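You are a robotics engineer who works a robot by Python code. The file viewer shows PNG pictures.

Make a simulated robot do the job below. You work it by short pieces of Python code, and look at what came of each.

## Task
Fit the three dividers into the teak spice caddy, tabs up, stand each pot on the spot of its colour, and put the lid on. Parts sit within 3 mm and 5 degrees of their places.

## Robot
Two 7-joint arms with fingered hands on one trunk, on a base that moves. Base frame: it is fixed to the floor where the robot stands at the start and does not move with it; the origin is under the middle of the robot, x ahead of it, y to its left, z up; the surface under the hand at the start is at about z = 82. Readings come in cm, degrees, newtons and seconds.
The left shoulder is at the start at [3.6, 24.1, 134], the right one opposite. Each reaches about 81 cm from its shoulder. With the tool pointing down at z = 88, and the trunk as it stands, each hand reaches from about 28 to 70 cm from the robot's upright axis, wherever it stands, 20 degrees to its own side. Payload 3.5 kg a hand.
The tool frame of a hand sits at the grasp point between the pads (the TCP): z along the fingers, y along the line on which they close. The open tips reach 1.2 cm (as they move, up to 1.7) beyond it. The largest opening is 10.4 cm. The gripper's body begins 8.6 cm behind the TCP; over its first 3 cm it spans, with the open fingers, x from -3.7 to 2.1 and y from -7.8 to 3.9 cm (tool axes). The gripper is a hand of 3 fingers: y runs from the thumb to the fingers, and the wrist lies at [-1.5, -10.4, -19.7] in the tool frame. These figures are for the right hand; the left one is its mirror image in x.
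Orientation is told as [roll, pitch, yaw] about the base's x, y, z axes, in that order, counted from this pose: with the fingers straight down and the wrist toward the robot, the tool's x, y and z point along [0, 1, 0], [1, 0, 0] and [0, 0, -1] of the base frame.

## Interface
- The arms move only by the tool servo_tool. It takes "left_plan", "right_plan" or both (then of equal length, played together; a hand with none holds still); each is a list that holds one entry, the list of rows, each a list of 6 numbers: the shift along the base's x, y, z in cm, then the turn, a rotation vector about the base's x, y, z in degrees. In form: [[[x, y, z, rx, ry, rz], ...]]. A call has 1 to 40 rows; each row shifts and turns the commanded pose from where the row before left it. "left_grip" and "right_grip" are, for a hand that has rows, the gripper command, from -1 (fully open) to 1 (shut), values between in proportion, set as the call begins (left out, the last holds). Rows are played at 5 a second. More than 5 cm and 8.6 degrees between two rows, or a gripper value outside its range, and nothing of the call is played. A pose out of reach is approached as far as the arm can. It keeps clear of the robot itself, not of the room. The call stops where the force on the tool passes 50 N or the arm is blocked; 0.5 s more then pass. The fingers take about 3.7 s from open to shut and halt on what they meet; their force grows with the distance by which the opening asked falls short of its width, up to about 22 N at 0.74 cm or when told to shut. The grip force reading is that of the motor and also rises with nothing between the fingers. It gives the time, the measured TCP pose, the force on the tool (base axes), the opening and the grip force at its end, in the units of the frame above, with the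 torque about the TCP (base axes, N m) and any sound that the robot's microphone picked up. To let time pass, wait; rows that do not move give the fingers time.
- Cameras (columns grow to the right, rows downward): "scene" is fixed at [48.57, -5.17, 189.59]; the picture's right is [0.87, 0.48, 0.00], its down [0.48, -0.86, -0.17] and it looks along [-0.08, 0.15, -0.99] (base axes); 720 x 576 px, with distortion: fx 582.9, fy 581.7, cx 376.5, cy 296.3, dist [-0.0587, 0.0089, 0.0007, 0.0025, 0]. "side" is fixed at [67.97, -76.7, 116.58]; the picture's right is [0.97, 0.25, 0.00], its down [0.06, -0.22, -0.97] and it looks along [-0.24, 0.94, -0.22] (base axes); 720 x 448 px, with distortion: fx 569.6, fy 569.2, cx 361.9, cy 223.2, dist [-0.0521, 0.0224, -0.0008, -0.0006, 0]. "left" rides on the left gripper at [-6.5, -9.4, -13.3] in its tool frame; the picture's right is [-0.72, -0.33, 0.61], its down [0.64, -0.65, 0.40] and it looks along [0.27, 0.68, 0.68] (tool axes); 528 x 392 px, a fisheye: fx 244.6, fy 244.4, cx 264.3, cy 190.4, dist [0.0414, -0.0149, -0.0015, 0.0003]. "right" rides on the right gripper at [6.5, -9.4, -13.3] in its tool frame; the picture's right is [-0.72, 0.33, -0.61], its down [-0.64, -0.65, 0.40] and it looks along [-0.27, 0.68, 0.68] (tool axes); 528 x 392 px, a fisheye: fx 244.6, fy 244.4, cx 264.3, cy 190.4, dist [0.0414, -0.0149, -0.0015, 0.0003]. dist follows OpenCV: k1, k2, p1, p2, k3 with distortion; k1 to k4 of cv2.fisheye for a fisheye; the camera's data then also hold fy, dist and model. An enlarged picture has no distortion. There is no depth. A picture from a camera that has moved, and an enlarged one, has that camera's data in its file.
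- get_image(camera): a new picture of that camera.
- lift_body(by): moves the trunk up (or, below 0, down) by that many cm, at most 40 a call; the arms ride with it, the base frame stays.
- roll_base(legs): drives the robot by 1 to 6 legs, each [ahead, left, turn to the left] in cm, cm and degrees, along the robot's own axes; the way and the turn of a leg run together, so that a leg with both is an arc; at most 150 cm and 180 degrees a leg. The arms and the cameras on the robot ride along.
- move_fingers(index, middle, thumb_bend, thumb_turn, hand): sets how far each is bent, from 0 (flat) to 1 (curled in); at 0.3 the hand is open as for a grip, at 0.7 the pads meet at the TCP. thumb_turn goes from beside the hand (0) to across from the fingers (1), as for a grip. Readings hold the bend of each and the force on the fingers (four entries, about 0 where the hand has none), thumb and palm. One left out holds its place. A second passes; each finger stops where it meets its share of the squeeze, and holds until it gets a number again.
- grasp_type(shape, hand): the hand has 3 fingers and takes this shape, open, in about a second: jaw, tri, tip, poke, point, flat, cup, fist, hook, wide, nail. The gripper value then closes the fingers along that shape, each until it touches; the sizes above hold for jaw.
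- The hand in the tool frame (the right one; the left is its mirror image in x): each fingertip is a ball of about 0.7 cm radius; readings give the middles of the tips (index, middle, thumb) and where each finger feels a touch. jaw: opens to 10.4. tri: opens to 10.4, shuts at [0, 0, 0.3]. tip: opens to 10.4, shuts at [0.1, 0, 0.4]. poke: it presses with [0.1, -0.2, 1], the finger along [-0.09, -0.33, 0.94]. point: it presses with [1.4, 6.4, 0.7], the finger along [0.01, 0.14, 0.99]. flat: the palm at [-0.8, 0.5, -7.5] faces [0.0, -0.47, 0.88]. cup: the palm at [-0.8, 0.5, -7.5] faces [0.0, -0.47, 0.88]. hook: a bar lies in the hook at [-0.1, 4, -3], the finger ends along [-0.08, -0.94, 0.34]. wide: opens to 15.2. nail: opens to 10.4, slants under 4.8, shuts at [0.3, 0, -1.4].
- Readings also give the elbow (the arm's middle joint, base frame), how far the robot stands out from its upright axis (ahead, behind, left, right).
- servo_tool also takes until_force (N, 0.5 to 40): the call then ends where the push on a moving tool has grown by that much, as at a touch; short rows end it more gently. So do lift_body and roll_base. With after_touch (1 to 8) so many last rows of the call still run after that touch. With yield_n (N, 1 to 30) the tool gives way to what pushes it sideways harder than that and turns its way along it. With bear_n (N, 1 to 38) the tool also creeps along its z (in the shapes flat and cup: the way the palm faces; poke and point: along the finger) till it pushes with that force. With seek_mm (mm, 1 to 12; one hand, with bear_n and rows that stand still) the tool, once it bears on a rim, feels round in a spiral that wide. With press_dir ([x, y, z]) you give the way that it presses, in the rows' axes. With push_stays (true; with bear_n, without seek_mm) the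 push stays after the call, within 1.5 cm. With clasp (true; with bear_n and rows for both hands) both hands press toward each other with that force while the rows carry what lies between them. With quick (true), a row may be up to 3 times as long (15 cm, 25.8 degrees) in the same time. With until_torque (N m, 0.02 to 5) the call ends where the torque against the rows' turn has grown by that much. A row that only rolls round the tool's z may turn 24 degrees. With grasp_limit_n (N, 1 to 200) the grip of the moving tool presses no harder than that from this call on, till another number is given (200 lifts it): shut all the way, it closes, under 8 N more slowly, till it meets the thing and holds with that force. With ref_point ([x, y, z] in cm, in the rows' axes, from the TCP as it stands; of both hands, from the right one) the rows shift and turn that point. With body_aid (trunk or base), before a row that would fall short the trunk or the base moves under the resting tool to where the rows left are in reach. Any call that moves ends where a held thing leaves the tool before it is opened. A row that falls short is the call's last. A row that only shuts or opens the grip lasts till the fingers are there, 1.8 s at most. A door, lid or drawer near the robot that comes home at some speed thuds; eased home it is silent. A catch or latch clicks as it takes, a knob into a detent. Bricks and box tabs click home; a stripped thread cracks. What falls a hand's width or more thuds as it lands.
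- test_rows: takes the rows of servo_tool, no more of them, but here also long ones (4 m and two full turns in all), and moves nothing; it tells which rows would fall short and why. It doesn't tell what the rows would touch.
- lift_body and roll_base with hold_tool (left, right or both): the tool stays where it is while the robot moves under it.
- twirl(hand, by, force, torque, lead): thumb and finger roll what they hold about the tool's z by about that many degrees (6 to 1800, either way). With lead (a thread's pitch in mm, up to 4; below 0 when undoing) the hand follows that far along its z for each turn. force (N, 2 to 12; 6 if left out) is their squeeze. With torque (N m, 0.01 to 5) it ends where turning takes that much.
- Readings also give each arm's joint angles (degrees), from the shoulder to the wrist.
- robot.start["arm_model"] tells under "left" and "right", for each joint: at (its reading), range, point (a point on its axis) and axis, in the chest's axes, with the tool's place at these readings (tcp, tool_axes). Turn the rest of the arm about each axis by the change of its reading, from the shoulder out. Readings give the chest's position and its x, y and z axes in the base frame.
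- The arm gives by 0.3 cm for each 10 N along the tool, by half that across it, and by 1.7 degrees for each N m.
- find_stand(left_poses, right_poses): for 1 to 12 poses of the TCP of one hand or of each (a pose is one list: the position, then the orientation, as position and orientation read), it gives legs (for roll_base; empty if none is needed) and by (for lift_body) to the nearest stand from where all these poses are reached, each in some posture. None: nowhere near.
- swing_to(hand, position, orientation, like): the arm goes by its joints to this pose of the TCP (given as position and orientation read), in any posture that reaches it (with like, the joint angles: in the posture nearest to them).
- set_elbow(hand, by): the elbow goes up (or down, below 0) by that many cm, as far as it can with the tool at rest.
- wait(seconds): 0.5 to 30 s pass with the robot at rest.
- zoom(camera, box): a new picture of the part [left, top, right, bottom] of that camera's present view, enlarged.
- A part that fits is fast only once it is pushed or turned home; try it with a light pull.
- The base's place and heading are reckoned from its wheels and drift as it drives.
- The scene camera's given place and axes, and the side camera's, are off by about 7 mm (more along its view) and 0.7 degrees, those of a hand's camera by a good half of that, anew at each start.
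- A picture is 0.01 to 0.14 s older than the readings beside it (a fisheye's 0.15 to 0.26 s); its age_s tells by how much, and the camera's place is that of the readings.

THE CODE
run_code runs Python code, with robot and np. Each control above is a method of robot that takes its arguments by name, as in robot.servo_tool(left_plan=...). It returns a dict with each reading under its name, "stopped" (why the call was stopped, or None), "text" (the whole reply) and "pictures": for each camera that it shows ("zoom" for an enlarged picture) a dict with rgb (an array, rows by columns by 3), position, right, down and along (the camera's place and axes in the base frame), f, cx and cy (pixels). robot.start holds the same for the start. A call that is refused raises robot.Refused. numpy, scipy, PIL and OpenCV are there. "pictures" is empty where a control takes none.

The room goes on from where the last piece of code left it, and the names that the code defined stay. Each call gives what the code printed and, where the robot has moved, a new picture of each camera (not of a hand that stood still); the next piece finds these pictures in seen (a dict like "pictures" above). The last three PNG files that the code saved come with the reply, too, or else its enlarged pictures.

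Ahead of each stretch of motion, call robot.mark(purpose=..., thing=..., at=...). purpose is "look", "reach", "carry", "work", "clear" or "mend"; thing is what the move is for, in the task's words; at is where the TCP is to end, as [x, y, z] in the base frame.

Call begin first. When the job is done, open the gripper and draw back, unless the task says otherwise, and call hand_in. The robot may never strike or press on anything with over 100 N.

Request:
begin()

```text
The code runs in /workdir/runs/start0.
time_s: 0.0
left_position: [36.54, 26.8, 108.66]
left_orientation: [0.1, 0.0, 0.0]
left_wrist_force: [0.2, 0.3, -0.2]
left_wrist_torque: [0.0, 0.01, -0.01]
left_finger_gap: 10.39
left_finger_force: 0.1
left_shape: jaw
left_bend: [0.3, 0.3, 0.3, 0.97]
left_finger forces: [0.0, 0.0, 0.1, 0.0, 0.0, 0.0]
left_fingertips: [[-0.66, 5.83, 0.28], [1.12, 5.89, 0.36], [-0.04, -5.92, 0.24]]
left_joint angles: [9.7, 34.1, -3.5, 143.8, 28.3, -105.6, 30.1]
left_elbow: [9.75, 40.54, 109.65]
right_position: [40.99, -2.85, 116.29]
right_orientation: [-0.1, 0.1, -0.1]
right_wrist_force: [0.7, -0.4, -0.4]
right_wrist_torque: [-0.01, -0.01, 0.01]
right_finger_gap: 10.36
right_finger_force: 0.1
right_shape: jaw
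right_bend: [0.3, 0.3, 0.3, 0.97]
right_finger forces: [0.0, 0.0, 0.0, 0.1, 0.1, 0.0]
right_fingertips: [[0.56, 5.87, 0.31], [-1.13, 5.89, 0.42], [-0.06, -5.91, 0.17]]
right_joint angles: [84.4, 20.1, -78.1, 121.8, -129.7, 105.8, -88.6]
right_elbow: [32.93, -31.92, 130.33]
trunk travel left (down, up): [-43.6, 31.9]
robot x, y, heading: [-0.08, 0.04, -0.2]
stands out: [48.5, 24.0, 47.9, 37.9]
chest position: [1.67, 0.14, 134.19]
chest axes: [[0.999, 0.0, -0.0448], [0.0, 1.0, 0.0], [0.0448, 0.0, 0.999]]
at 0 s; pictures: scene, right, left, side
```

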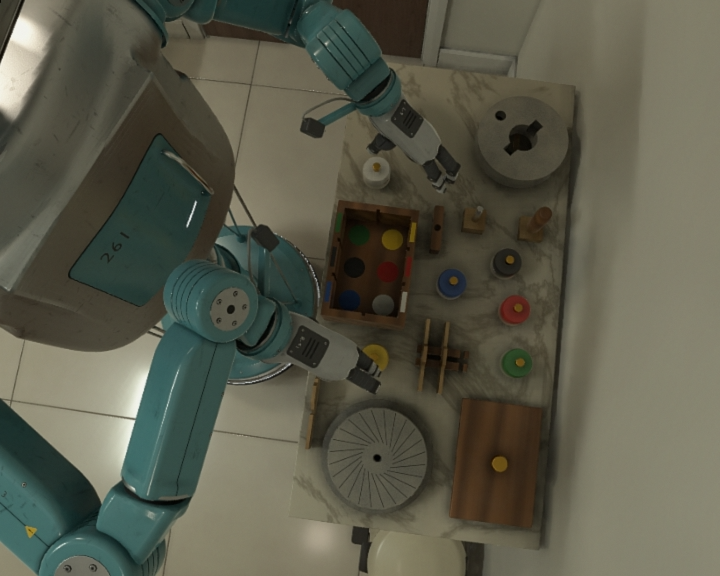

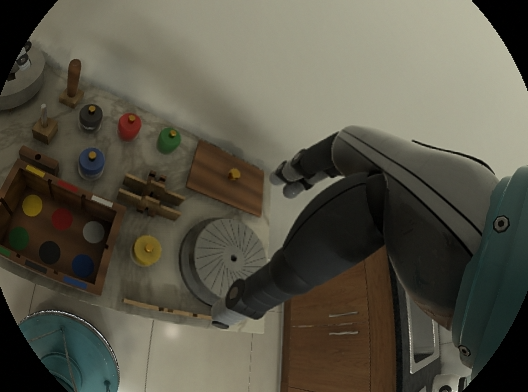

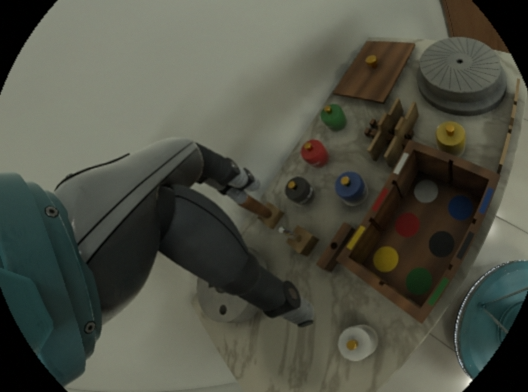

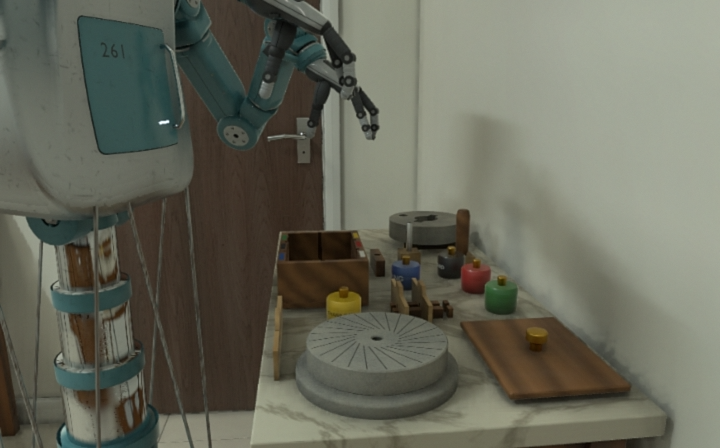

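```python
print(robot.start.keys())
print(robot.start['pictures'].keys())
for k,v in robot.start['pictures'].items():
    print(k,{a:(b if a!='rgb' else b.shape) for a,b in v.items()})
print(robot.start['arm_model'])
z1=robot.zoom(camera='scene',box=[310,190,450,335])
z2=robot.zoom(camera='scene',box=[390,300,500,410])
z3=robot.zoom(camera='side',box=[260,200,480,390])
print({a:(b if a!='rgb' else b.shape) for a,b in z1['pictures']['zoom'].items()})
```

```text
dict_keys(['stopped', 'text', 'time_s', 'left_position', 'left_orientation', 'left_wrist_force', 'left_wrist_torque', 'left_finger_gap', 'left_finger_force', 'left_shape', 'left_bend', 'left_finger forces', 'left_fingertips', 'left_joint angles', 'left_elbow', 'right_position', 'right_orientation', 'right_wrist_force', 'right_wrist_torque', 'right_finger_gap', 'right_finger_force', 'right_shape', 'right_bend', 'right_finger forces', 'right_fingertips', 'right_joint angles', 'right_elbow', 'trunk travel left (down, up)', 'robot x, y, heading', 'stands out', 'chest position', 'chest axes', 'pictures', 'arm_model'])
dict_keys(['scene', 'right', 'left', 'side'])
scene {'position': array([ 48.57,  -5.17, 189.59]), 'right': array([0.8748, 0.4845, 0.    ]), 'down': array([ 0.4778, -0.8626, -0.1663]), 'along': array([-0.0806,  0.1455, -0.9861]), 'f': 582.9, 'cx': 376.5, 'cy': 296.3, 'fy': 581.7, 'dist': array([-0.0587,  0.0089,  0.0007,  0.0025,  0.    ]), 'model': 'radial', 'age_s': 0.105, 'rgb': (576, 720, 3)}
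right {'position': array([ 31.5 ,   3.7 , 129.62]), 'right': array([ 0.3269, -0.7182,  0.6142]), 'down': array([-0.6519, -0.6419, -0.4036]), 'along': array([ 0.6841, -0.2685, -0.6781]), 'f': 244.6, 'cx': 264.3, 'cy': 190.4, 'fy': 244.4, 'dist': array([ 0.0414, -0.0149, -0.0015,  0.0003]), 'model': 'fisheye', 'age_s': 0.176, 'rgb': (392, 528, 3)}
left {'position': array([ 27.24,  20.23, 121.8 ]), 'right': array([-0.3262, -0.7188, -0.6139]), 'down': array([-0.6537,  0.6407, -0.4028]), 'along': array([ 0.6829,  0.2699, -0.6789]), 'f': 244.6, 'cx': 264.3, 'cy': 190.4, 'fy': 244.4, 'dist': array([ 0.0414, -0.0149, -0.0015,  0.0003]), 'model': 'fisheye', 'age_s': 0.237, 'rgb': (392, 528, 3)}
side {'position': array([ 67.97, -76.7 , 116.58]), 'right': array([0.9681, 0.2504, 0.    ]), 'down': array([ 0.0561, -0.217 , -0.9746]), 'along': array([-0.244 ,  0.9435, -0.2241]), 'f': 569.6, 'cx': 361.9, 'cy': 223.2, 'fy': 569.2, 'dist': array([-0.0521,  0.0224, -0.0008, -0.0006,  0.    ]), 'model': 'radial', 'age_s': 0.079, 'rgb': (448, 720, 3)}
{'left': {'at': [9.74, 34.13, -3.47, 143.81, 28.29, -105.64, 30.07], 'range': [[-66.0, 170.0], [-23.0, 147.0], [-147.0, 147.0], [2.0, 144.0], [-164.0, 164.0], [-115.0, 115.0], [-172.0, 172.0]], 'point': [[2.0, 17.35, 0.0], [2.0, 24.05, 0.0], [3.27, 29.13, -7.38], [9.06, 40.83, -24.22], [15.8, 37.37, -18.71], [24.72, 28.24, -4.73], [28.22, 28.23, -8.97]], 'axis': [[0.0, -1.0, 0.0], [0.9856, 0.0, 0.1691], [-0.14, -0.5611, 0.8158], [0.0351, -0.8262, -0.5623], [-0.4712, 0.4825, -0.7384], [-0.3867, -0.8654, -0.3186], [-0.6363, 0.0004, 0.7714]], 'slides': [False, False, False, False, False, False, False], 'tcp': [36.02, 26.72, -23.98], 'tool_axes': [[0.0003, 1.0, -0.0002], [0.999, -0.0003, 0.044], [0.044, -0.0002, -0.999]]}, 'right': {'at': [84.39, 20.08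, -78.06, 121.82, -129.73, 105.83, -88.64], 'range': [[-66.0, 170.0], [-23.0, 147.0], [-147.0, 147.0], [2.0, 144.0], [-164.0, 164.0], [-115.0, 115.0], [-172.0, 172.0]], 'point': [[2.0, -17.35, 0.0], [2.0, -24.05, 0.0], [10.46, -27.16, -0.83], [31.21, -31.77, -2.27], [32.32, -22.64, -0.49], [28.69, -4.43, 3.21], [32.2, -4.43, -1.03]], 'axis': [[0.0, -1.0, 0.0], [-0.0978, 0.0, -0.9952], [0.9347, -0.3433, -0.0919], [0.025, -0.1944, 0.9806], [-0.1916, 0.9618, 0.1955], [-0.7705, -0.024, -0.6369], [0.6371, 0.0, -0.7708]], 'slides': [False, False, False, False, False, False, False], 'tcp': [40.01, -2.93, -16.03], 'tool_axes': [[-0.0002, 1.0, -0.0001], [0.999, 0.0002, 0.045], [0.045, -0.0001, -0.999]]}}
{'position': array([ 48.57,  -5.17, 189.59]), 'right': array([0.8748, 0.4845, 0.    ]), 'down': array([ 0.4778, -0.8626, -0.1663]), 'along': array([-0.0806,  0.1455, -0.9861]), 'f': 2313.5, 'cx': 346.5, 'cy': 424.4, 'age_s': 0.105, 'rgb': (579, 720, 3)}
at 0 s; pictures: 002_zoom.png, 003_zoom.png, 004_zoom.png
```

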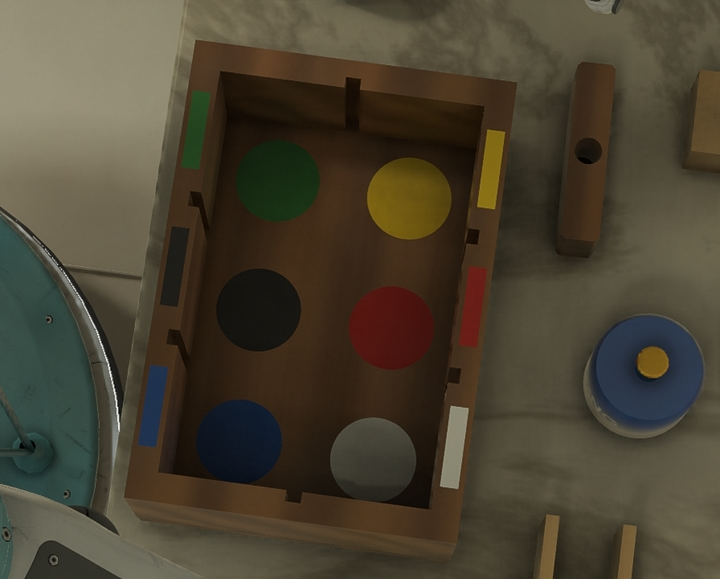

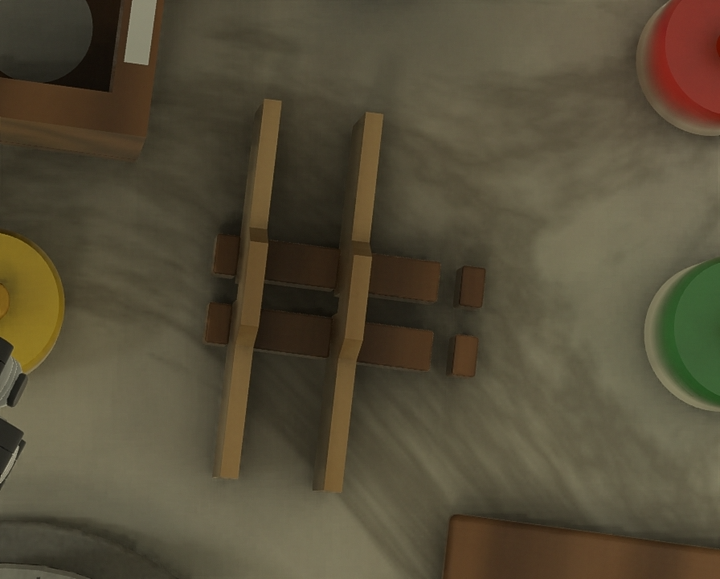

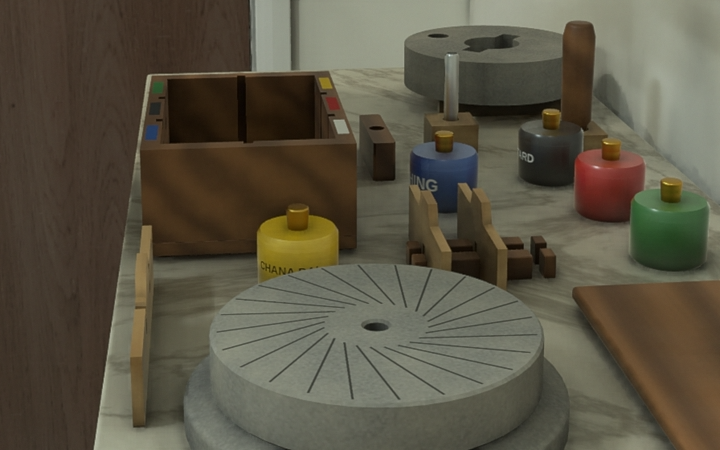

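```python
z4=robot.zoom(camera='scene',box=[270,360,380,470])
z5=robot.zoom(camera='right',box=[100,260,240,350])
z6=robot.zoom(camera='right',box=[105,155,205,235])
```

```text
at 0 s; pictures: 005_zoom.png, 006_zoom.png, 007_zoom.png
```

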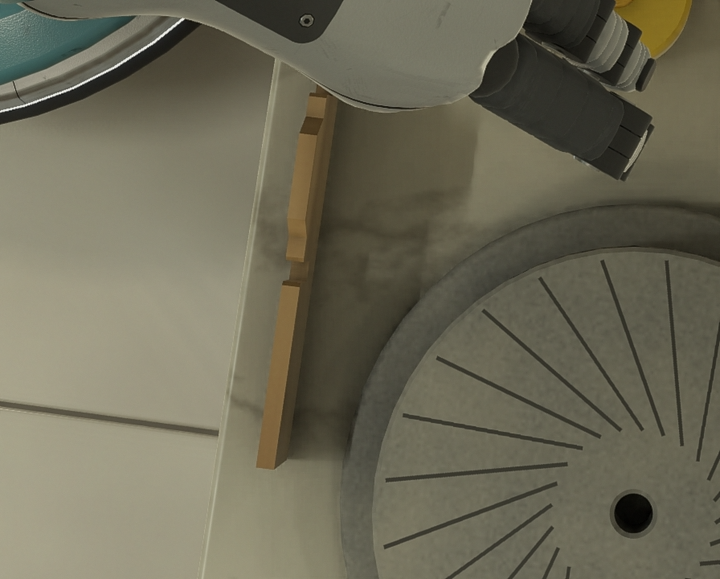

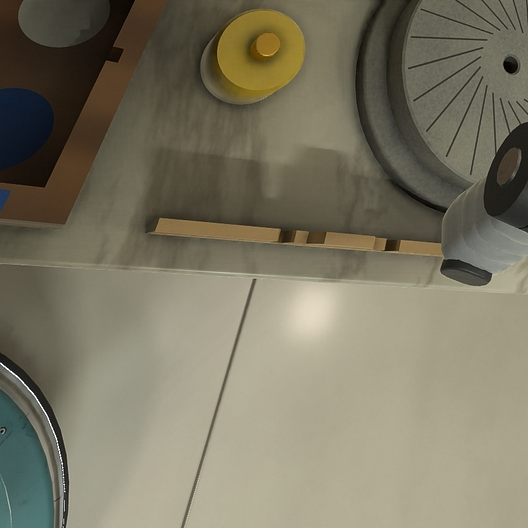

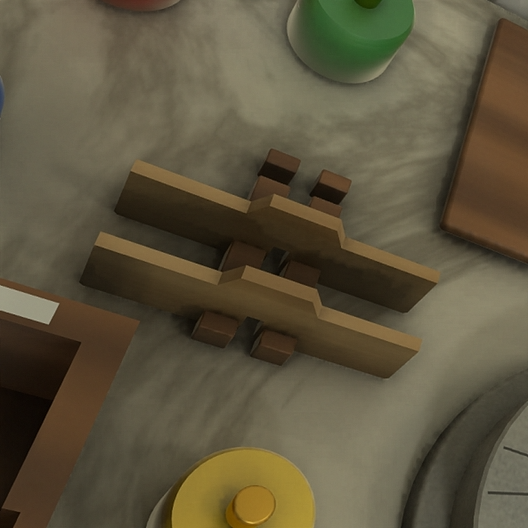

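```python
z7=robot.zoom(camera='left',box=[350,85,450,185])
z8=robot.zoom(camera='left',box=[428,70,528,190])
z9=robot.zoom(camera='side',box=[230,280,350,390])
```

```text
at 0 s; pictures: 008_zoom.png, 009_zoom.png, 010_zoom.png
```

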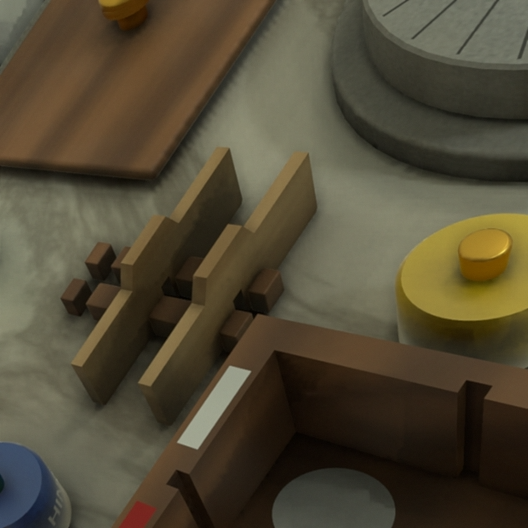

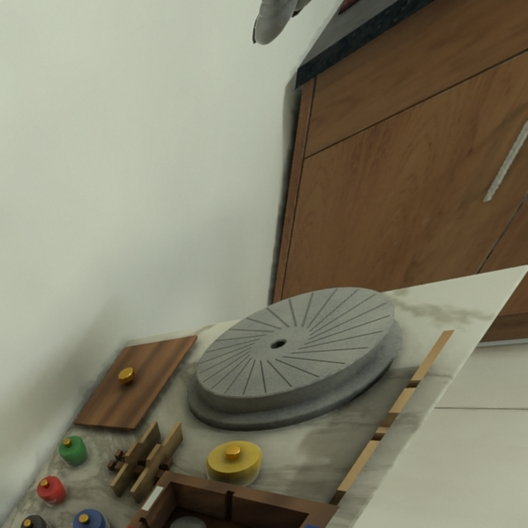

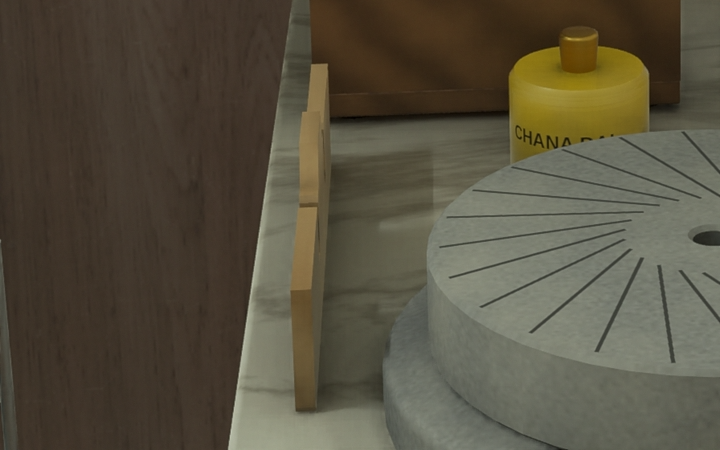

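```python
import cv2, pickle
from PIL import Image, ImageDraw
from scipy.spatial.transform import Rotation as Rot
from scipy.optimize import least_squares
np.set_printoptions(precision=2,suppress=True,linewidth=150)
def P_(r): 
    return r['pictures']['zoom'] if 'pictures' in r else r
def camR(p): 
    R=np.array([p['right'],p['down'],p['along']],float).T
    U,_,Vt=np.linalg.svd(R); return U@Vt
def norm_ray(p,u,v):
    K=np.array([[p['f'],0,p['cx']],[0,p.get('fy',p['f']),p['cy']],[0,0,1.]])
    pt=np.array([[[u,v]]],float)
    if p.get('model')=='fisheye':
        xy=cv2.fisheye.undistortPoints(pt,K,np.array(p['dist'],float)).ravel()
    elif p.get('model')=='radial':
        xy=cv2.undistortPoints(pt,K,np.array(p['dist'],float)).ravel()
    else:
        xy=np.array([(u-p['cx'])/p['f'],(v-p['cy'])/p.get('fy',p['f'])])
    d=np.array([xy[0],xy[1],1.]); return d/np.linalg.norm(d)
def ray(p,u,v):
    p=P_(p); return np.array(p['position'],float), camR(p)@norm_ray(p,u,v)
def onz(p,u,v,z):
    o,d=ray(p,u,v); return o+d*(z-o[2])/d[2]
def tri(obs):
    A=np.zeros((3,3));b=np.zeros(3);rs=[]
    for p,u,v in obs:
        o,d=ray(p,u,v);M=np.eye(3)-np.outer(d,d);A+=M;b+=M@o;rs.append((o,M))
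    X=np.linalg.solve(A,b)
    return X,np.array([np.linalg.norm(M@(X-o)) for o,M in rs])
def proj(p,X):
    p=P_(p);X=np.atleast_2d(np.array(X,float))
    c=(X-np.array(p['position']))@camR(p)
    fy=p.get('fy',p['f'])
    if p.get('model')=='fisheye':
        r=np.hypot(c[:,0],c[:,1]);th=np.arctan2(r,c[:,2]);k=p['dist']
        td=th*(1+k[0]*th**2+k[1]*th**4+k[2]*th**6+k[3]*th**8)
        x=c[:,0]/r*td;y=c[:,1]/r*td
    else:
        x=c[:,0]/c[:,2];y=c[:,1]/c[:,2]
        if p.get('model')=='radial':
            k1,k2,p1,p2,k3=p['dist'];r2=x*x+y*y;g=1+k1*r2+k2*r2*r2+k3*r2**3
            x,y=x*g+2*p1*x*y+p2*(r2+2*x*x),y*g+p1*(r2+2*y*y)+2*p2*x*y
    return np.stack([x*p['f']+p['cx'],y*fy+p['cy']],1)
S0=robot.start['pictures']
print('caddy corners')
print(tri([(z1,196,40),(z3,147,75)]))
print(tri([(z1,517,82),(z3,330,71)]))
print(tri([(z1,460,541),(z3,356,143),(z6,139,322),(z7,256,314)]))
print(tri([(z1,125,497),(z3,141,147),(z5,66,222)]))
print('long div ends')
print(tri([(z4,265,468),(z9,301,291)]))
print(tri([(z5,157,225),(z9,319,65)]))
print('short')
print(tri([(z2,273,100),(z6,98,238),(z7,146,387)]))
print(tri([(z2,228,477),(z6,421,344),(z7,302,153)]))
print(tri([(z2,374,113),(z6,135,165),(z7,79,365)]))
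print(tri([(z2,331,490),(z6,438,277),(z7,223,149)]))
print('yellow knob',tri([(z5,267,44),(z6,254,503),(z7,486,245),(z9,579,34)]))
```

```text
caddy corners
(array([26.28, 21.43, 90.64]), array([0.1, 0.1]))
(array([39.96, 26.74, 90.55]), array([0.35, 0.35]))
(array([47.1 ,  8.15, 90.02]), array([0.72, 0.29, 0.21, 0.47]))
(array([33.55,  2.68, 90.52]), array([0.66, 0.19, 0.61]))
long div ends
(array([ 42.57, -19.25,  86.75]), array([0.03, 0.03]))
(array([35.15, -0.3 , 86.25]), array([0.06, 0.06]))
short
(array([50.47, 11.81, 85.21]), array([0.71, 0.49, 0.26]))
(array([55.34, -0.44, 84.93]), array([0.58, 0.4 , 0.23]))
(array([53.69, 13.01, 85.51]), array([0.66, 0.49, 0.26]))
(array([58.58,  0.89, 85.04]), array([0.61, 0.41, 0.27]))
yellow knob (array([44.93,  1.38, 87.64]), array([0.13, 0.14, 0.27, 0.13]))
at 0 s; pictures: none, as the robot has not moved
```

```python
z10=robot.zoom(camera='side',box=[245,20,405,150])
z11=robot.zoom(camera='scene',box=[350,105,470,205])
z12=robot.zoom(camera='scene',box=[420,385,570,540])
```

```text
at 0 s; pictures: 011_zoom.png, 012_zoom.png, 013_zoom.png
```

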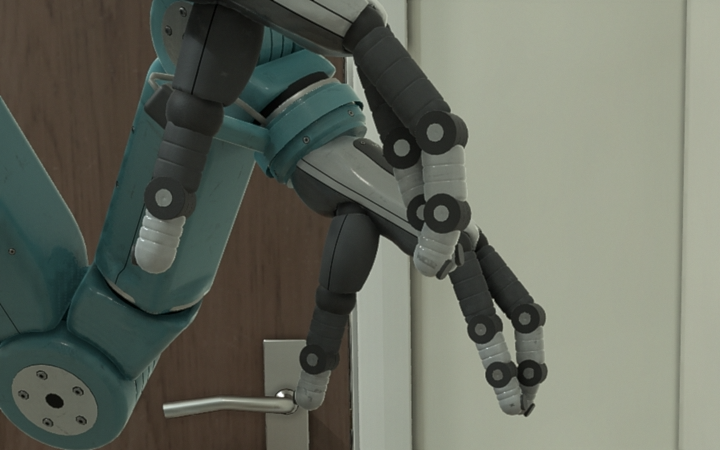

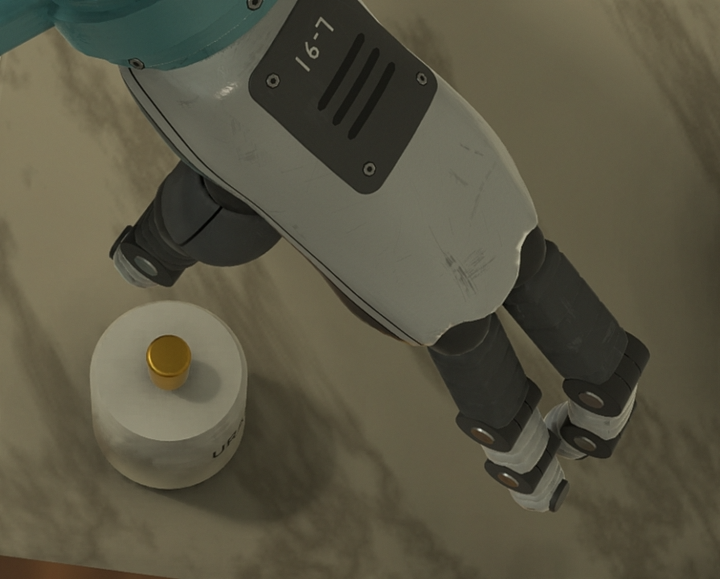

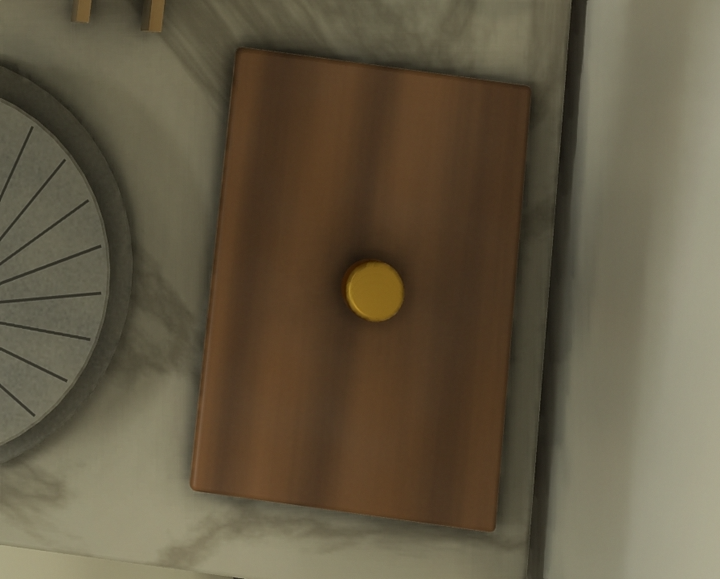

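```python
z13=robot.zoom(camera='scene',box=[420,235,550,390])
z14=robot.zoom(camera='side',box=[450,300,640,410])
z15=robot.zoom(camera='side',box=[380,235,525,325])
```

```text
at 0 s; pictures: 014_zoom.png, 015_zoom.png, 016_zoom.png
```

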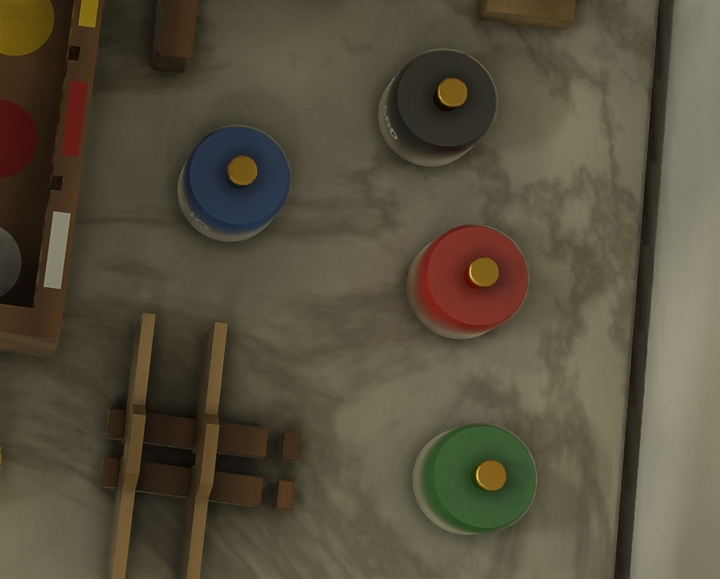

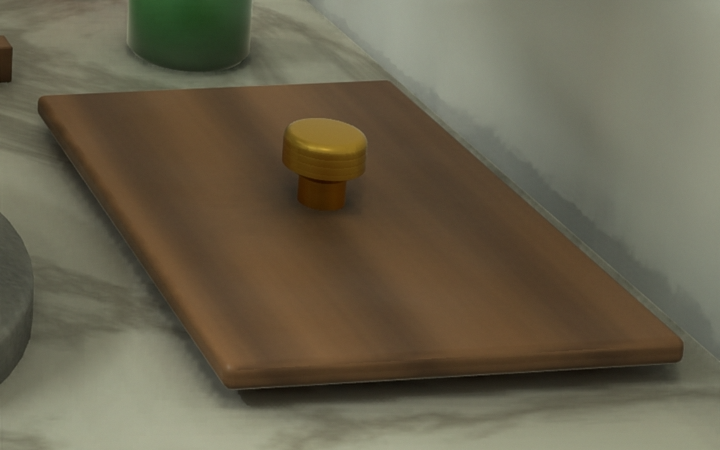

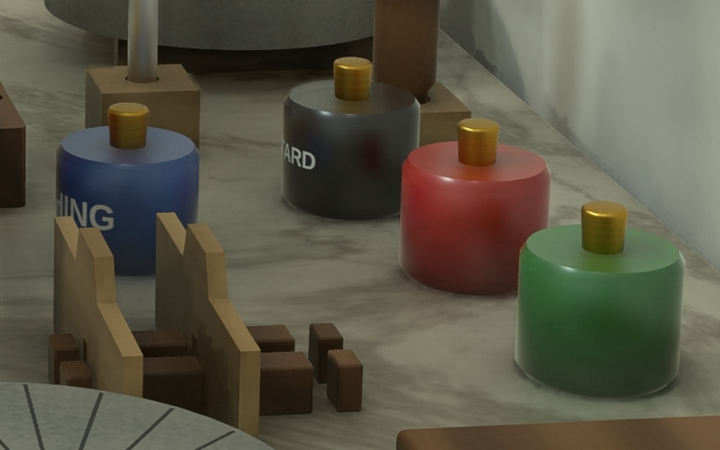

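```python
z16=robot.zoom(camera='left',box=[335,135,505,325])
z17=robot.zoom(camera='left',box=[270,95,380,215])
z18=robot.zoom(camera='right',box=[0,155,135,300])
```

```text
at 0 s; pictures: 017_zoom.png, 018_zoom.png, 019_zoom.png
```

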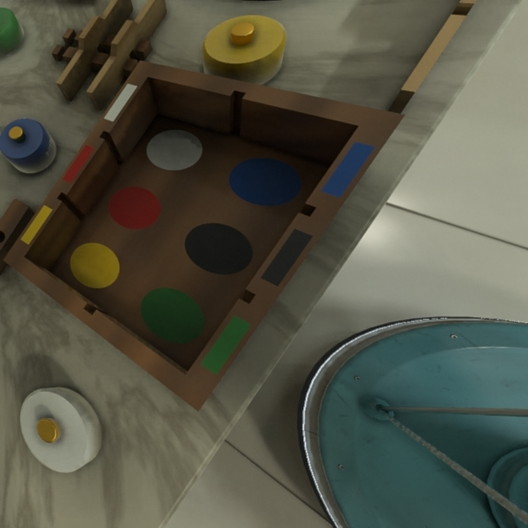

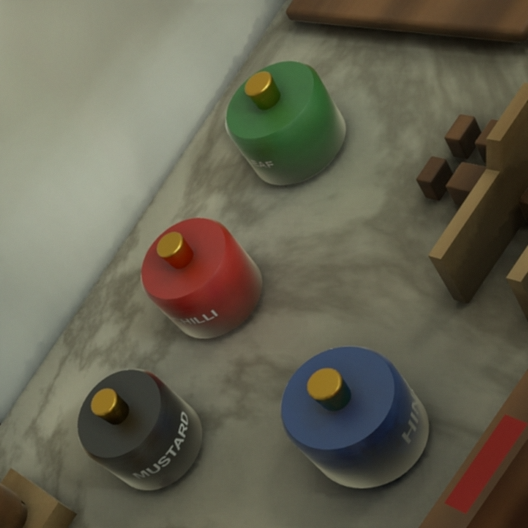

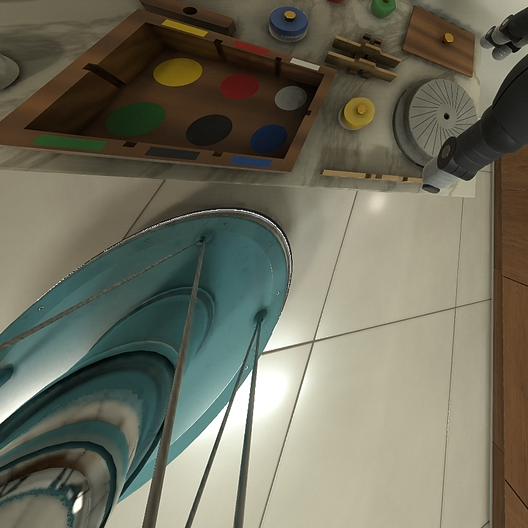

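```python
z19=robot.zoom(camera='right',box=[70,90,190,190])
z20=robot.zoom(camera='right',box=[170,130,290,280])
z21=robot.zoom(camera='left',box=[320,305,400,385])
```

```text
at 0 s; pictures: 020_zoom.png, 021_zoom.png, 022_zoom.png
```

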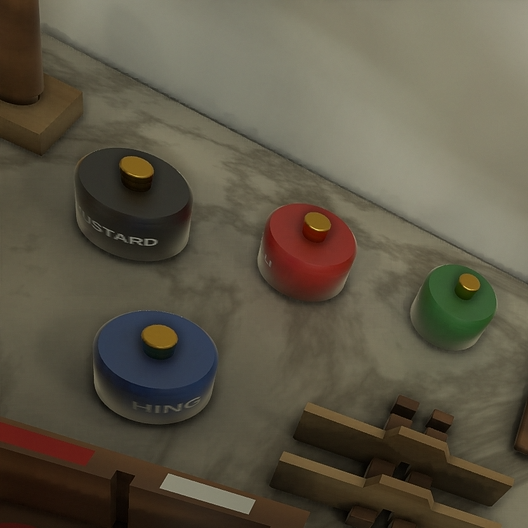

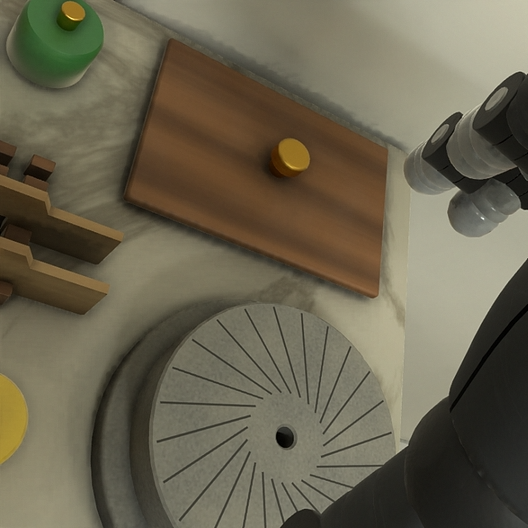

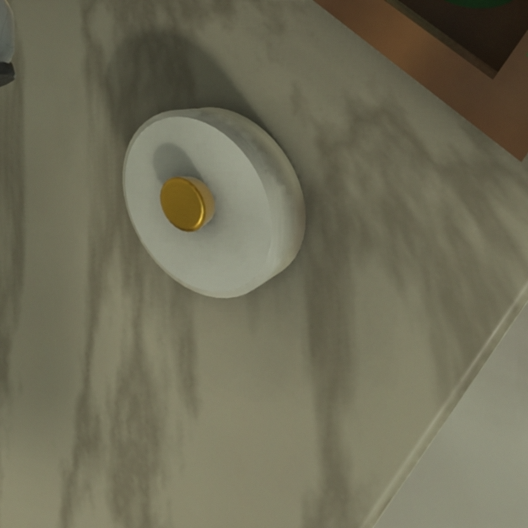

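```python
OBS=[]  # (cam, pic, name, u, v, sigma px)
def add(cam,pic,d,s=1.5):
    for n,(u,v) in d.items(): OBS.append((cam,P_(pic),n,u,v,s))
add('scene',z1,dict(cA=(195.5,40),cB=(517,82),cC=(460,541),cD=(124.5,497),iA=(220,71),iB=(484,106),iC=(430,509),iD=(159,472),
   sG=(278,180.5),sY=(409,198.5),sK=(258.5,309.5),sR=(391,327.5),sB=(239,441),sW=(373,459.5),kB=(653,361.5)))
add('scene',z2,dict(cC=(148,135),iC=(110,91),d1a=(273,100),d1b=(228,478),d2a=(374,113),d2b=(331,491)))
add('scene',z4,dict(Lb=(265.5,468),mill=(633,513)))
add('scene',z11,dict(kW=(168.5,355.5)))
add('scene',z12,dict(kL=(375.5,291.5)))
add('scene',z13,dict(kB=(242,170),kK=(452,92),kR=(484,271.5),kG=(491,475)))
add('side',z3,dict(cA=(147,75),cB=(330,71),cC=(356,143),cD=(141,147),kY=(298,208),mill=(375,325.5)))
add('side',z9,dict(Lb=(301,291),La=(319.5,64),kY=(579,34)))
add('side',z14,dict(kL=(325,133)),2)
add('side',z15,dict(kB=(128,109),kK=(352.5,62),kR=(478.5,124),kG=(604.5,208),d1a=(65,217),d2a=(166,213),d1b=(132,357),d2b=(249,351)))
add('right',z5,dict(cD=(66,222),iD=(45,187),kY=(267,44),La=(157,225.5),mill=(512,64.5)))
add('right',z6,dict(cC=(139,322),iC=(80,342),d1a=(98,238),d1b=(421,344),d2a=(135,165),d2b=(438,277),kY=(254,503)))
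add('right',z18,dict(sG=(137,118),sY=(178,71.5),sK=(209.5,130),sR=(239,86),sW=(291,97.5),cB=(141,8),cC=(336,69),cD=(291,172),iA=(24,128)),1.2)
add('right',z19,dict(kK=(137,168),kR=(317,222.5),kG=(469.5,283),kB=(159.5,336.5)))
add('right',z20,dict(kL=(293.5,153.5),mill=(286,437.5)))
add('left',z7,dict(cC=(256,314),iC=(273,351),d1a=(146,387),d1b=(302,153),d2a=(79,365),d2b=(223,149),kY=(486,245)))
add('left',z16,dict(cA=(198,409),cB=(3,260),cC=(143,61),cD=(404,114),iA=(187,372),iB=(37,263),iC=(150,78),iD=(359,125),
   sG=(171.5,314),sY=(95,264.5),sK=(218,247.5),sR=(134,207),sB=(264,181.5),sW=(174,149.5)),1.2)
add('left',z17,dict(kG=(259,83),kR=(171,245),kK=(104.5,403),kB=(324,383.5)))
add('left',z21,dict(kW=(182.5,204),cA=(522,160),iA=(495,78)))
add('left',z8,dict(mill=(278,344),kL=(125,373),Lb=(449.5,331)),1.0)
CAMS=['scene','side','right','left']
CAL={c:np.zeros(6) for c in CAMS}
def fix(cam,p,cal=None):
    p=dict(P_(p)); e=(cal or CAL)[cam]; R=camR(p)
    p['position']=np.array(p['position'],float)+R@e[3:]
    R2=R@Rot.from_rotvec(np.radians(e[:3])).as_matrix()
    p['right'],p['down'],p['along']=R2.T
    return p
KNOWN={}  # name -> (xyz, sigma)
LEVEL=[['cA','cB','cC','cD','iA','iB','iC','iD'],['sG','sY','sK','sR','sB','sW'],['kB','kK','kR','kG','kY','kW'],['d1a','d1b','d2a','d2b'],['La','Lb']]
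def BA(verbose=True):
    global CAL,PT
    names=sorted({o[2] for o in OBS})
    names=[n for n in names if sum(o[2]==n for o in OBS)>=2 or n in KNOWN]
    ob=[o for o in OBS if o[2] in names]
    X0=[KNOWN[n][0] if n in KNOWN else tri([(o[1],o[3],o[4]) for o in ob if o[2]==n])[0] for n in names]
    ix={n:i for i,n in enumerate(names)}
    Rs=np.array([camR(o[1]) for o in ob]);Ps=np.array([o[1]['position'] for o in ob],float)
    nr=np.array([norm_ray(o[1],o[3],o[4]) for o in ob]); nxy=nr[:,:2]/nr[:,2:]
    w=np.array([o[1]['f']/o[5] for o in ob]); ci=np.array([CAMS.index(o[0]) for o in ob]); pi=np.array([ix[o[2]] for o in ob])
    def res(x,split=False):
        C=x[:24].reshape(4,6);X=x[24:].reshape(-1,3)
        E=Rot.from_rotvec(np.radians(C[:,:3])).as_matrix()
        c=np.einsum('nji,nj->ni',Rs,X[pi]-Ps)-C[ci,3:]
        c=np.einsum('nji,nj->ni',E[ci],c)
        r=(c[:,:2]/c[:,2:]-nxy)*w[:,None]
        if split: return r
        out=[r.ravel(),(C[:2]/[.45,.45,.45,.45,.45,.7]).ravel(),(C[2:]/[.25,.25,.25,.25,.25,.35]).ravel()]
        for g in LEVEL:
            z=np.array([X[ix[n],2] for n in g if n in ix]); out.append((z-z.mean())/0.02)
        for n,(p,s) in KNOWN.items():
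            if n in ix: out.append((X[ix[n]]-p)/s)
        return np.concatenate(out)
    s=least_squares(res,np.concatenate([np.zeros(24),np.ravel(X0)]),loss='soft_l1',f_scale=2)
    CAL={c:s.x[6*i:6*i+6] for i,c in enumerate(CAMS)}
    PT={n:s.x[24+3*i:27+3*i] for i,n in enumerate(names)}
    r=res(s.x,True); sd=np.sqrt(np.diag(np.linalg.inv(s.jac.T@s.jac)))
    print('rms',np.sqrt((r**2).mean()))
    for o,e in zip(ob,r):
        if np.abs(e).max()>1.8: print('  big',o[0],o[2],e)
    for i,c in enumerate(CAMS): print(c,CAL[c],sd[6*i:6*i+6])
    if verbose:
        for i,n in enumerate(names): print(n,PT[n],sd[24+3*i:27+3*i])
BA()
```

```text
rms 0.8739960318047668
  big scene iB [-3.4  -0.48]
  big side cA [ 3.12 -0.15]
  big right cC [-0.09 -1.83]
  big left iC [1.89 0.17]
  big left cC [-2.6  -0.13]
  big left iB [-8.33 -3.51]
scene [ 0.42  0.22  0.66  0.01 -0.15 -0.11] [0.2  0.2  0.16 0.35 0.35 0.43]
side [-0.06 -0.25  0.12  0.29  0.18  0.18] [0.11 0.17 0.13 0.31 0.3  0.52]
right [ 0.01 -0.07 -0.02 -0.13  0.22  0.44] [0.16 0.17 0.16 0.19 0.2  0.25]
left [ 0.2   0.03 -0.07 -0.22 -0.11 -0.6 ] [0.17 0.14 0.14 0.21 0.21 0.26]
La [35.16 -0.41 86.08] [0.24 0.22 0.33]
Lb [ 42.13 -18.38  86.07] [0.24 0.25 0.33]
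cA [26.04 22.77 90.04] [0.25 0.24 0.31]
cB [39.76 27.87 90.04] [0.26 0.26 0.31]
cC [47.04  8.24 90.04] [0.25 0.2  0.31]
cD [33.39  3.11 90.05] [0.23 0.2  0.31]
d1a [50.23 11.89 86.08] [0.26 0.22 0.33]
d1b [54.79 -0.17 86.08] [0.26 0.21 0.33]
d2a [53.5  13.1  86.09] [0.27 0.22 0.33]
d2b [58.03  1.11 86.09] [0.27 0.22 0.33]
iA [27.71 21.98 90.05] [0.25 0.23 0.31]
iB [38.69 26.12 90.04] [0.29 0.27 0.31]
iC [45.3   8.97 90.04] [0.24 0.2  0.31]
iD [34.13  4.77 90.04] [0.23 0.2  0.31]
kB [50.94 19.96 87.63] [0.27 0.23 0.32]
kG [67.86 12.44 87.63] [0.32 0.23 0.32]
kK [58.14 28.23 87.63] [0.29 0.26 0.32]
kL [72.73 -4.7  86.13] [0.33 0.24 0.33]
kR [63.33 21.02 87.63] [0.31 0.24 0.32]
kW [28.51 32.56 87.63] [0.26 0.28 0.32]
kY [44.92  1.14 87.63] [0.24 0.21 0.32]
mill [ 53.54 -13.78  87.09] [0.26 0.24 0.32]
sB [35.76  8.47 83.51] [0.25 0.22 0.36]
sG [31.37 20.34 83.51] [0.25 0.24 0.36]
sK [33.55 14.39 83.51] [0.25 0.22 0.36]
sR [39.45 16.6  83.51] [0.25 0.23 0.36]
sW [41.67 10.66 83.51] [0.25 0.22 0.36]
sY [37.25 22.52 83.51] [0.26 0.25 0.36]
at 0 s; pictures: none, as the robot has not moved
```

```python
OBS[:]=[o for o in OBS if not (o[0]=='left' and o[2]=='iB')]
BA(False)
def Rz(a): return Rot.from_euler('z',a,degrees=True).as_matrix()
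def rect(p,O,ex,ey,w,h,res=40):
    # picture of plane through O; right=ex, up=ey; w,h in cm
    W,H=int(w*res),int(h*res)
    a,b=np.meshgrid((np.arange(W)-W/2)/res,(H/2-np.arange(H))/res)
    X=np.array(O)+a.reshape(-1,1)*ex+b.reshape(-1,1)*ey
    uv=proj(p,X).reshape(H,W,2).astype(np.float32)
    return cv2.remap(np.ascontiguousarray(p['rgb']),uv[...,0],uv[...,1],cv2.INTER_CUBIC)
def grid(im,res=40,step=1.0,gain=1.0):
    im=np.clip(im.astype(float)*gain,0,255).astype(np.uint8).copy();H,W=im.shape[:2]
    for k in np.arange(-40,41):
        x=int(round(W/2+k*step*res));y=int(round(H/2+k*step*res))
        col=(255,0,0) if k==0 else (0,255,255)
        if 0<=x<W: im[::6,x]=col
        if 0<=y<H: im[y,::6]=col
    return im
def save(im,n): Image.fromarray(im).save(n)
def zoom_at(cam,X,half,base=None):
    base=base or (S0[cam] if cam in('scene','side') else robot.get_image(camera=cam)['pictures'][cam])
    u,v=proj(fix(cam,base),X)[0]; H,W=base['rgb'].shape[:2]
    hv=half*H/W if cam in('scene','side') else half
    b=[int(max(0,u-half)),int(max(0,v-hv)),int(min(W,u+half)),int(min(H,v+hv))]
    return P_(robot.zoom(camera=cam,box=b))
CC=np.mean([PT[k] for k in ['cA','cB','cC','cD','iA','iC']],0)
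d=(PT['cA']-PT['cD']+PT['cB']-PT['cC']);CY=np.degrees(np.arctan2(-d[0],d[1]));print(CC,CY)
d=(PT['sG']-PT['sB']+PT['sY']-PT['sW']);print(np.degrees(np.arctan2(-d[0],d[1])),np.mean([PT[k] for k in LEVEL[1]],0))
EX,EY,EZ=Rz(CY).T
ims=[]
GZ={}
for a,b in [(0,9.4),(0,-9.4),(-6.3,3.15),(6.3,3.15),(-6.3,-3.15),(6.3,-3.15)]:
    O=CC+a*EX+b*EY
    z=zoom_at('scene',O,40);GZ[(a,b)]=z
    ims.append(grid(rect(fix('scene',z),O,EX,EY,3,3,100),100,.5,2.0))
save(np.vstack([np.hstack(ims[0::2]),np.hstack(ims[1::2])]),'g.png')
print(z['f'])
```

```text
rms 0.5661449071819368
  big side cA [ 3.1 -0.2]
  big right cC [-0.08 -1.89]
  big left cC [-2.66 -0.22]
scene [ 0.39  0.19  0.69  0.07 -0.19 -0.1 ] [0.2  0.2  0.16 0.35 0.35 0.43]
side [-0.06 -0.25  0.14  0.29  0.15  0.16] [0.11 0.17 0.13 0.32 0.3  0.52]
right [-0.   -0.05 -0.02 -0.12  0.21  0.44] [0.16 0.17 0.16 0.19 0.2  0.25]
left [ 0.25  0.02 -0.11 -0.19 -0.1  -0.6 ] [0.17 0.14 0.15 0.2  0.21 0.26]
[36.55 15.46 90.08] 20.415486855223175
20.371880652511297 [36.52 15.46 83.54]
5244.9
at 0 s; pictures: g.png
```

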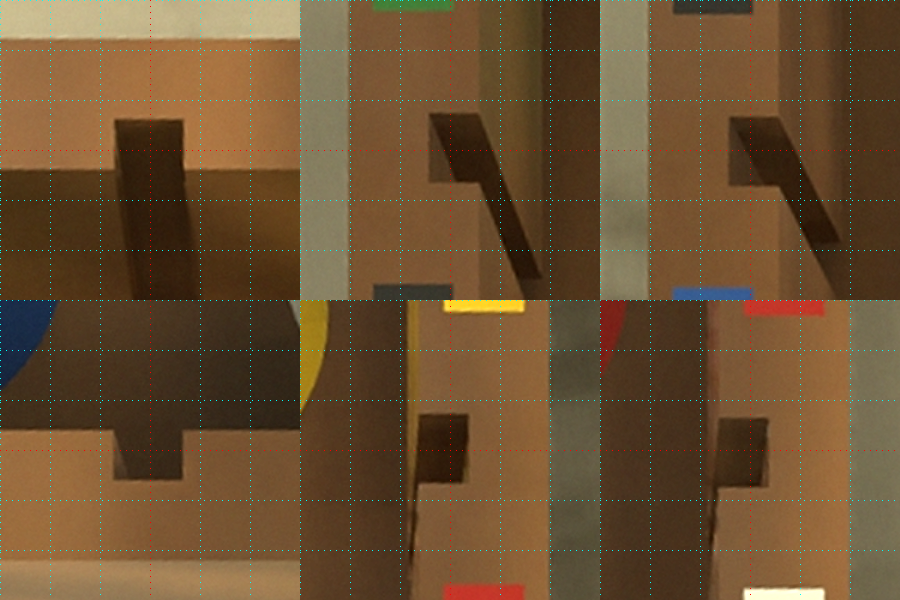

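```python
def dirn(a,b):
    d=PT[a]-PT[b];return np.degrees(np.arctan2(-d[0],d[1])),(PT[a]+PT[b])/2,np.linalg.norm(d)
for a,b in [('La','Lb'),('d1a','d1b'),('d2a','d2b')]: print(dirn(a,b))
yaw1,C1,_=dirn('d1a','d1b');ex,ey,ez=Rz(yaw1).T
zr=zoom_at('right',C1,38)
a=grid(rect(fix('right',zr),C1-0.3*ex,-ey,ez,15,8,60),60,1,1.8)
yawL,CL,_=dirn('La','Lb');ex,ey,ez=Rz(yawL).T
zl=zoom_at('left',CL,30)
zs=zoom_at('scene',CL-2*ey,55)
zr2=zoom_at('right',CL+2*ey,55)
b=grid(rect(fix('scene',zs),CL+0.3*ex,-ey,ez,15,8,60),60,1,1.8)
save(np.vstack([a,b]),'a.png')
ims=[grid(rect(fix(c,p),CL+h*ez,-ey,ex,22,2.5,55),55,1,1.5) for h in (0,1.3) for c,p in [('scene',zs),('right',zr2),('left',zl)]]
save(np.vstack(ims),'b.png')
```

```text
(np.float64(21.188181678739493), array([38.65, -9.42, 86.11]), np.float64(19.26704247466986))
(np.float64(20.700689513323095), array([52.51,  5.83, 86.11]), np.float64(12.884712729023384))
(np.float64(20.714283571209084), array([55.77,  7.07, 86.11]), np.float64(12.80889641096162))
at 0 s; pictures: a.png, b.png
```

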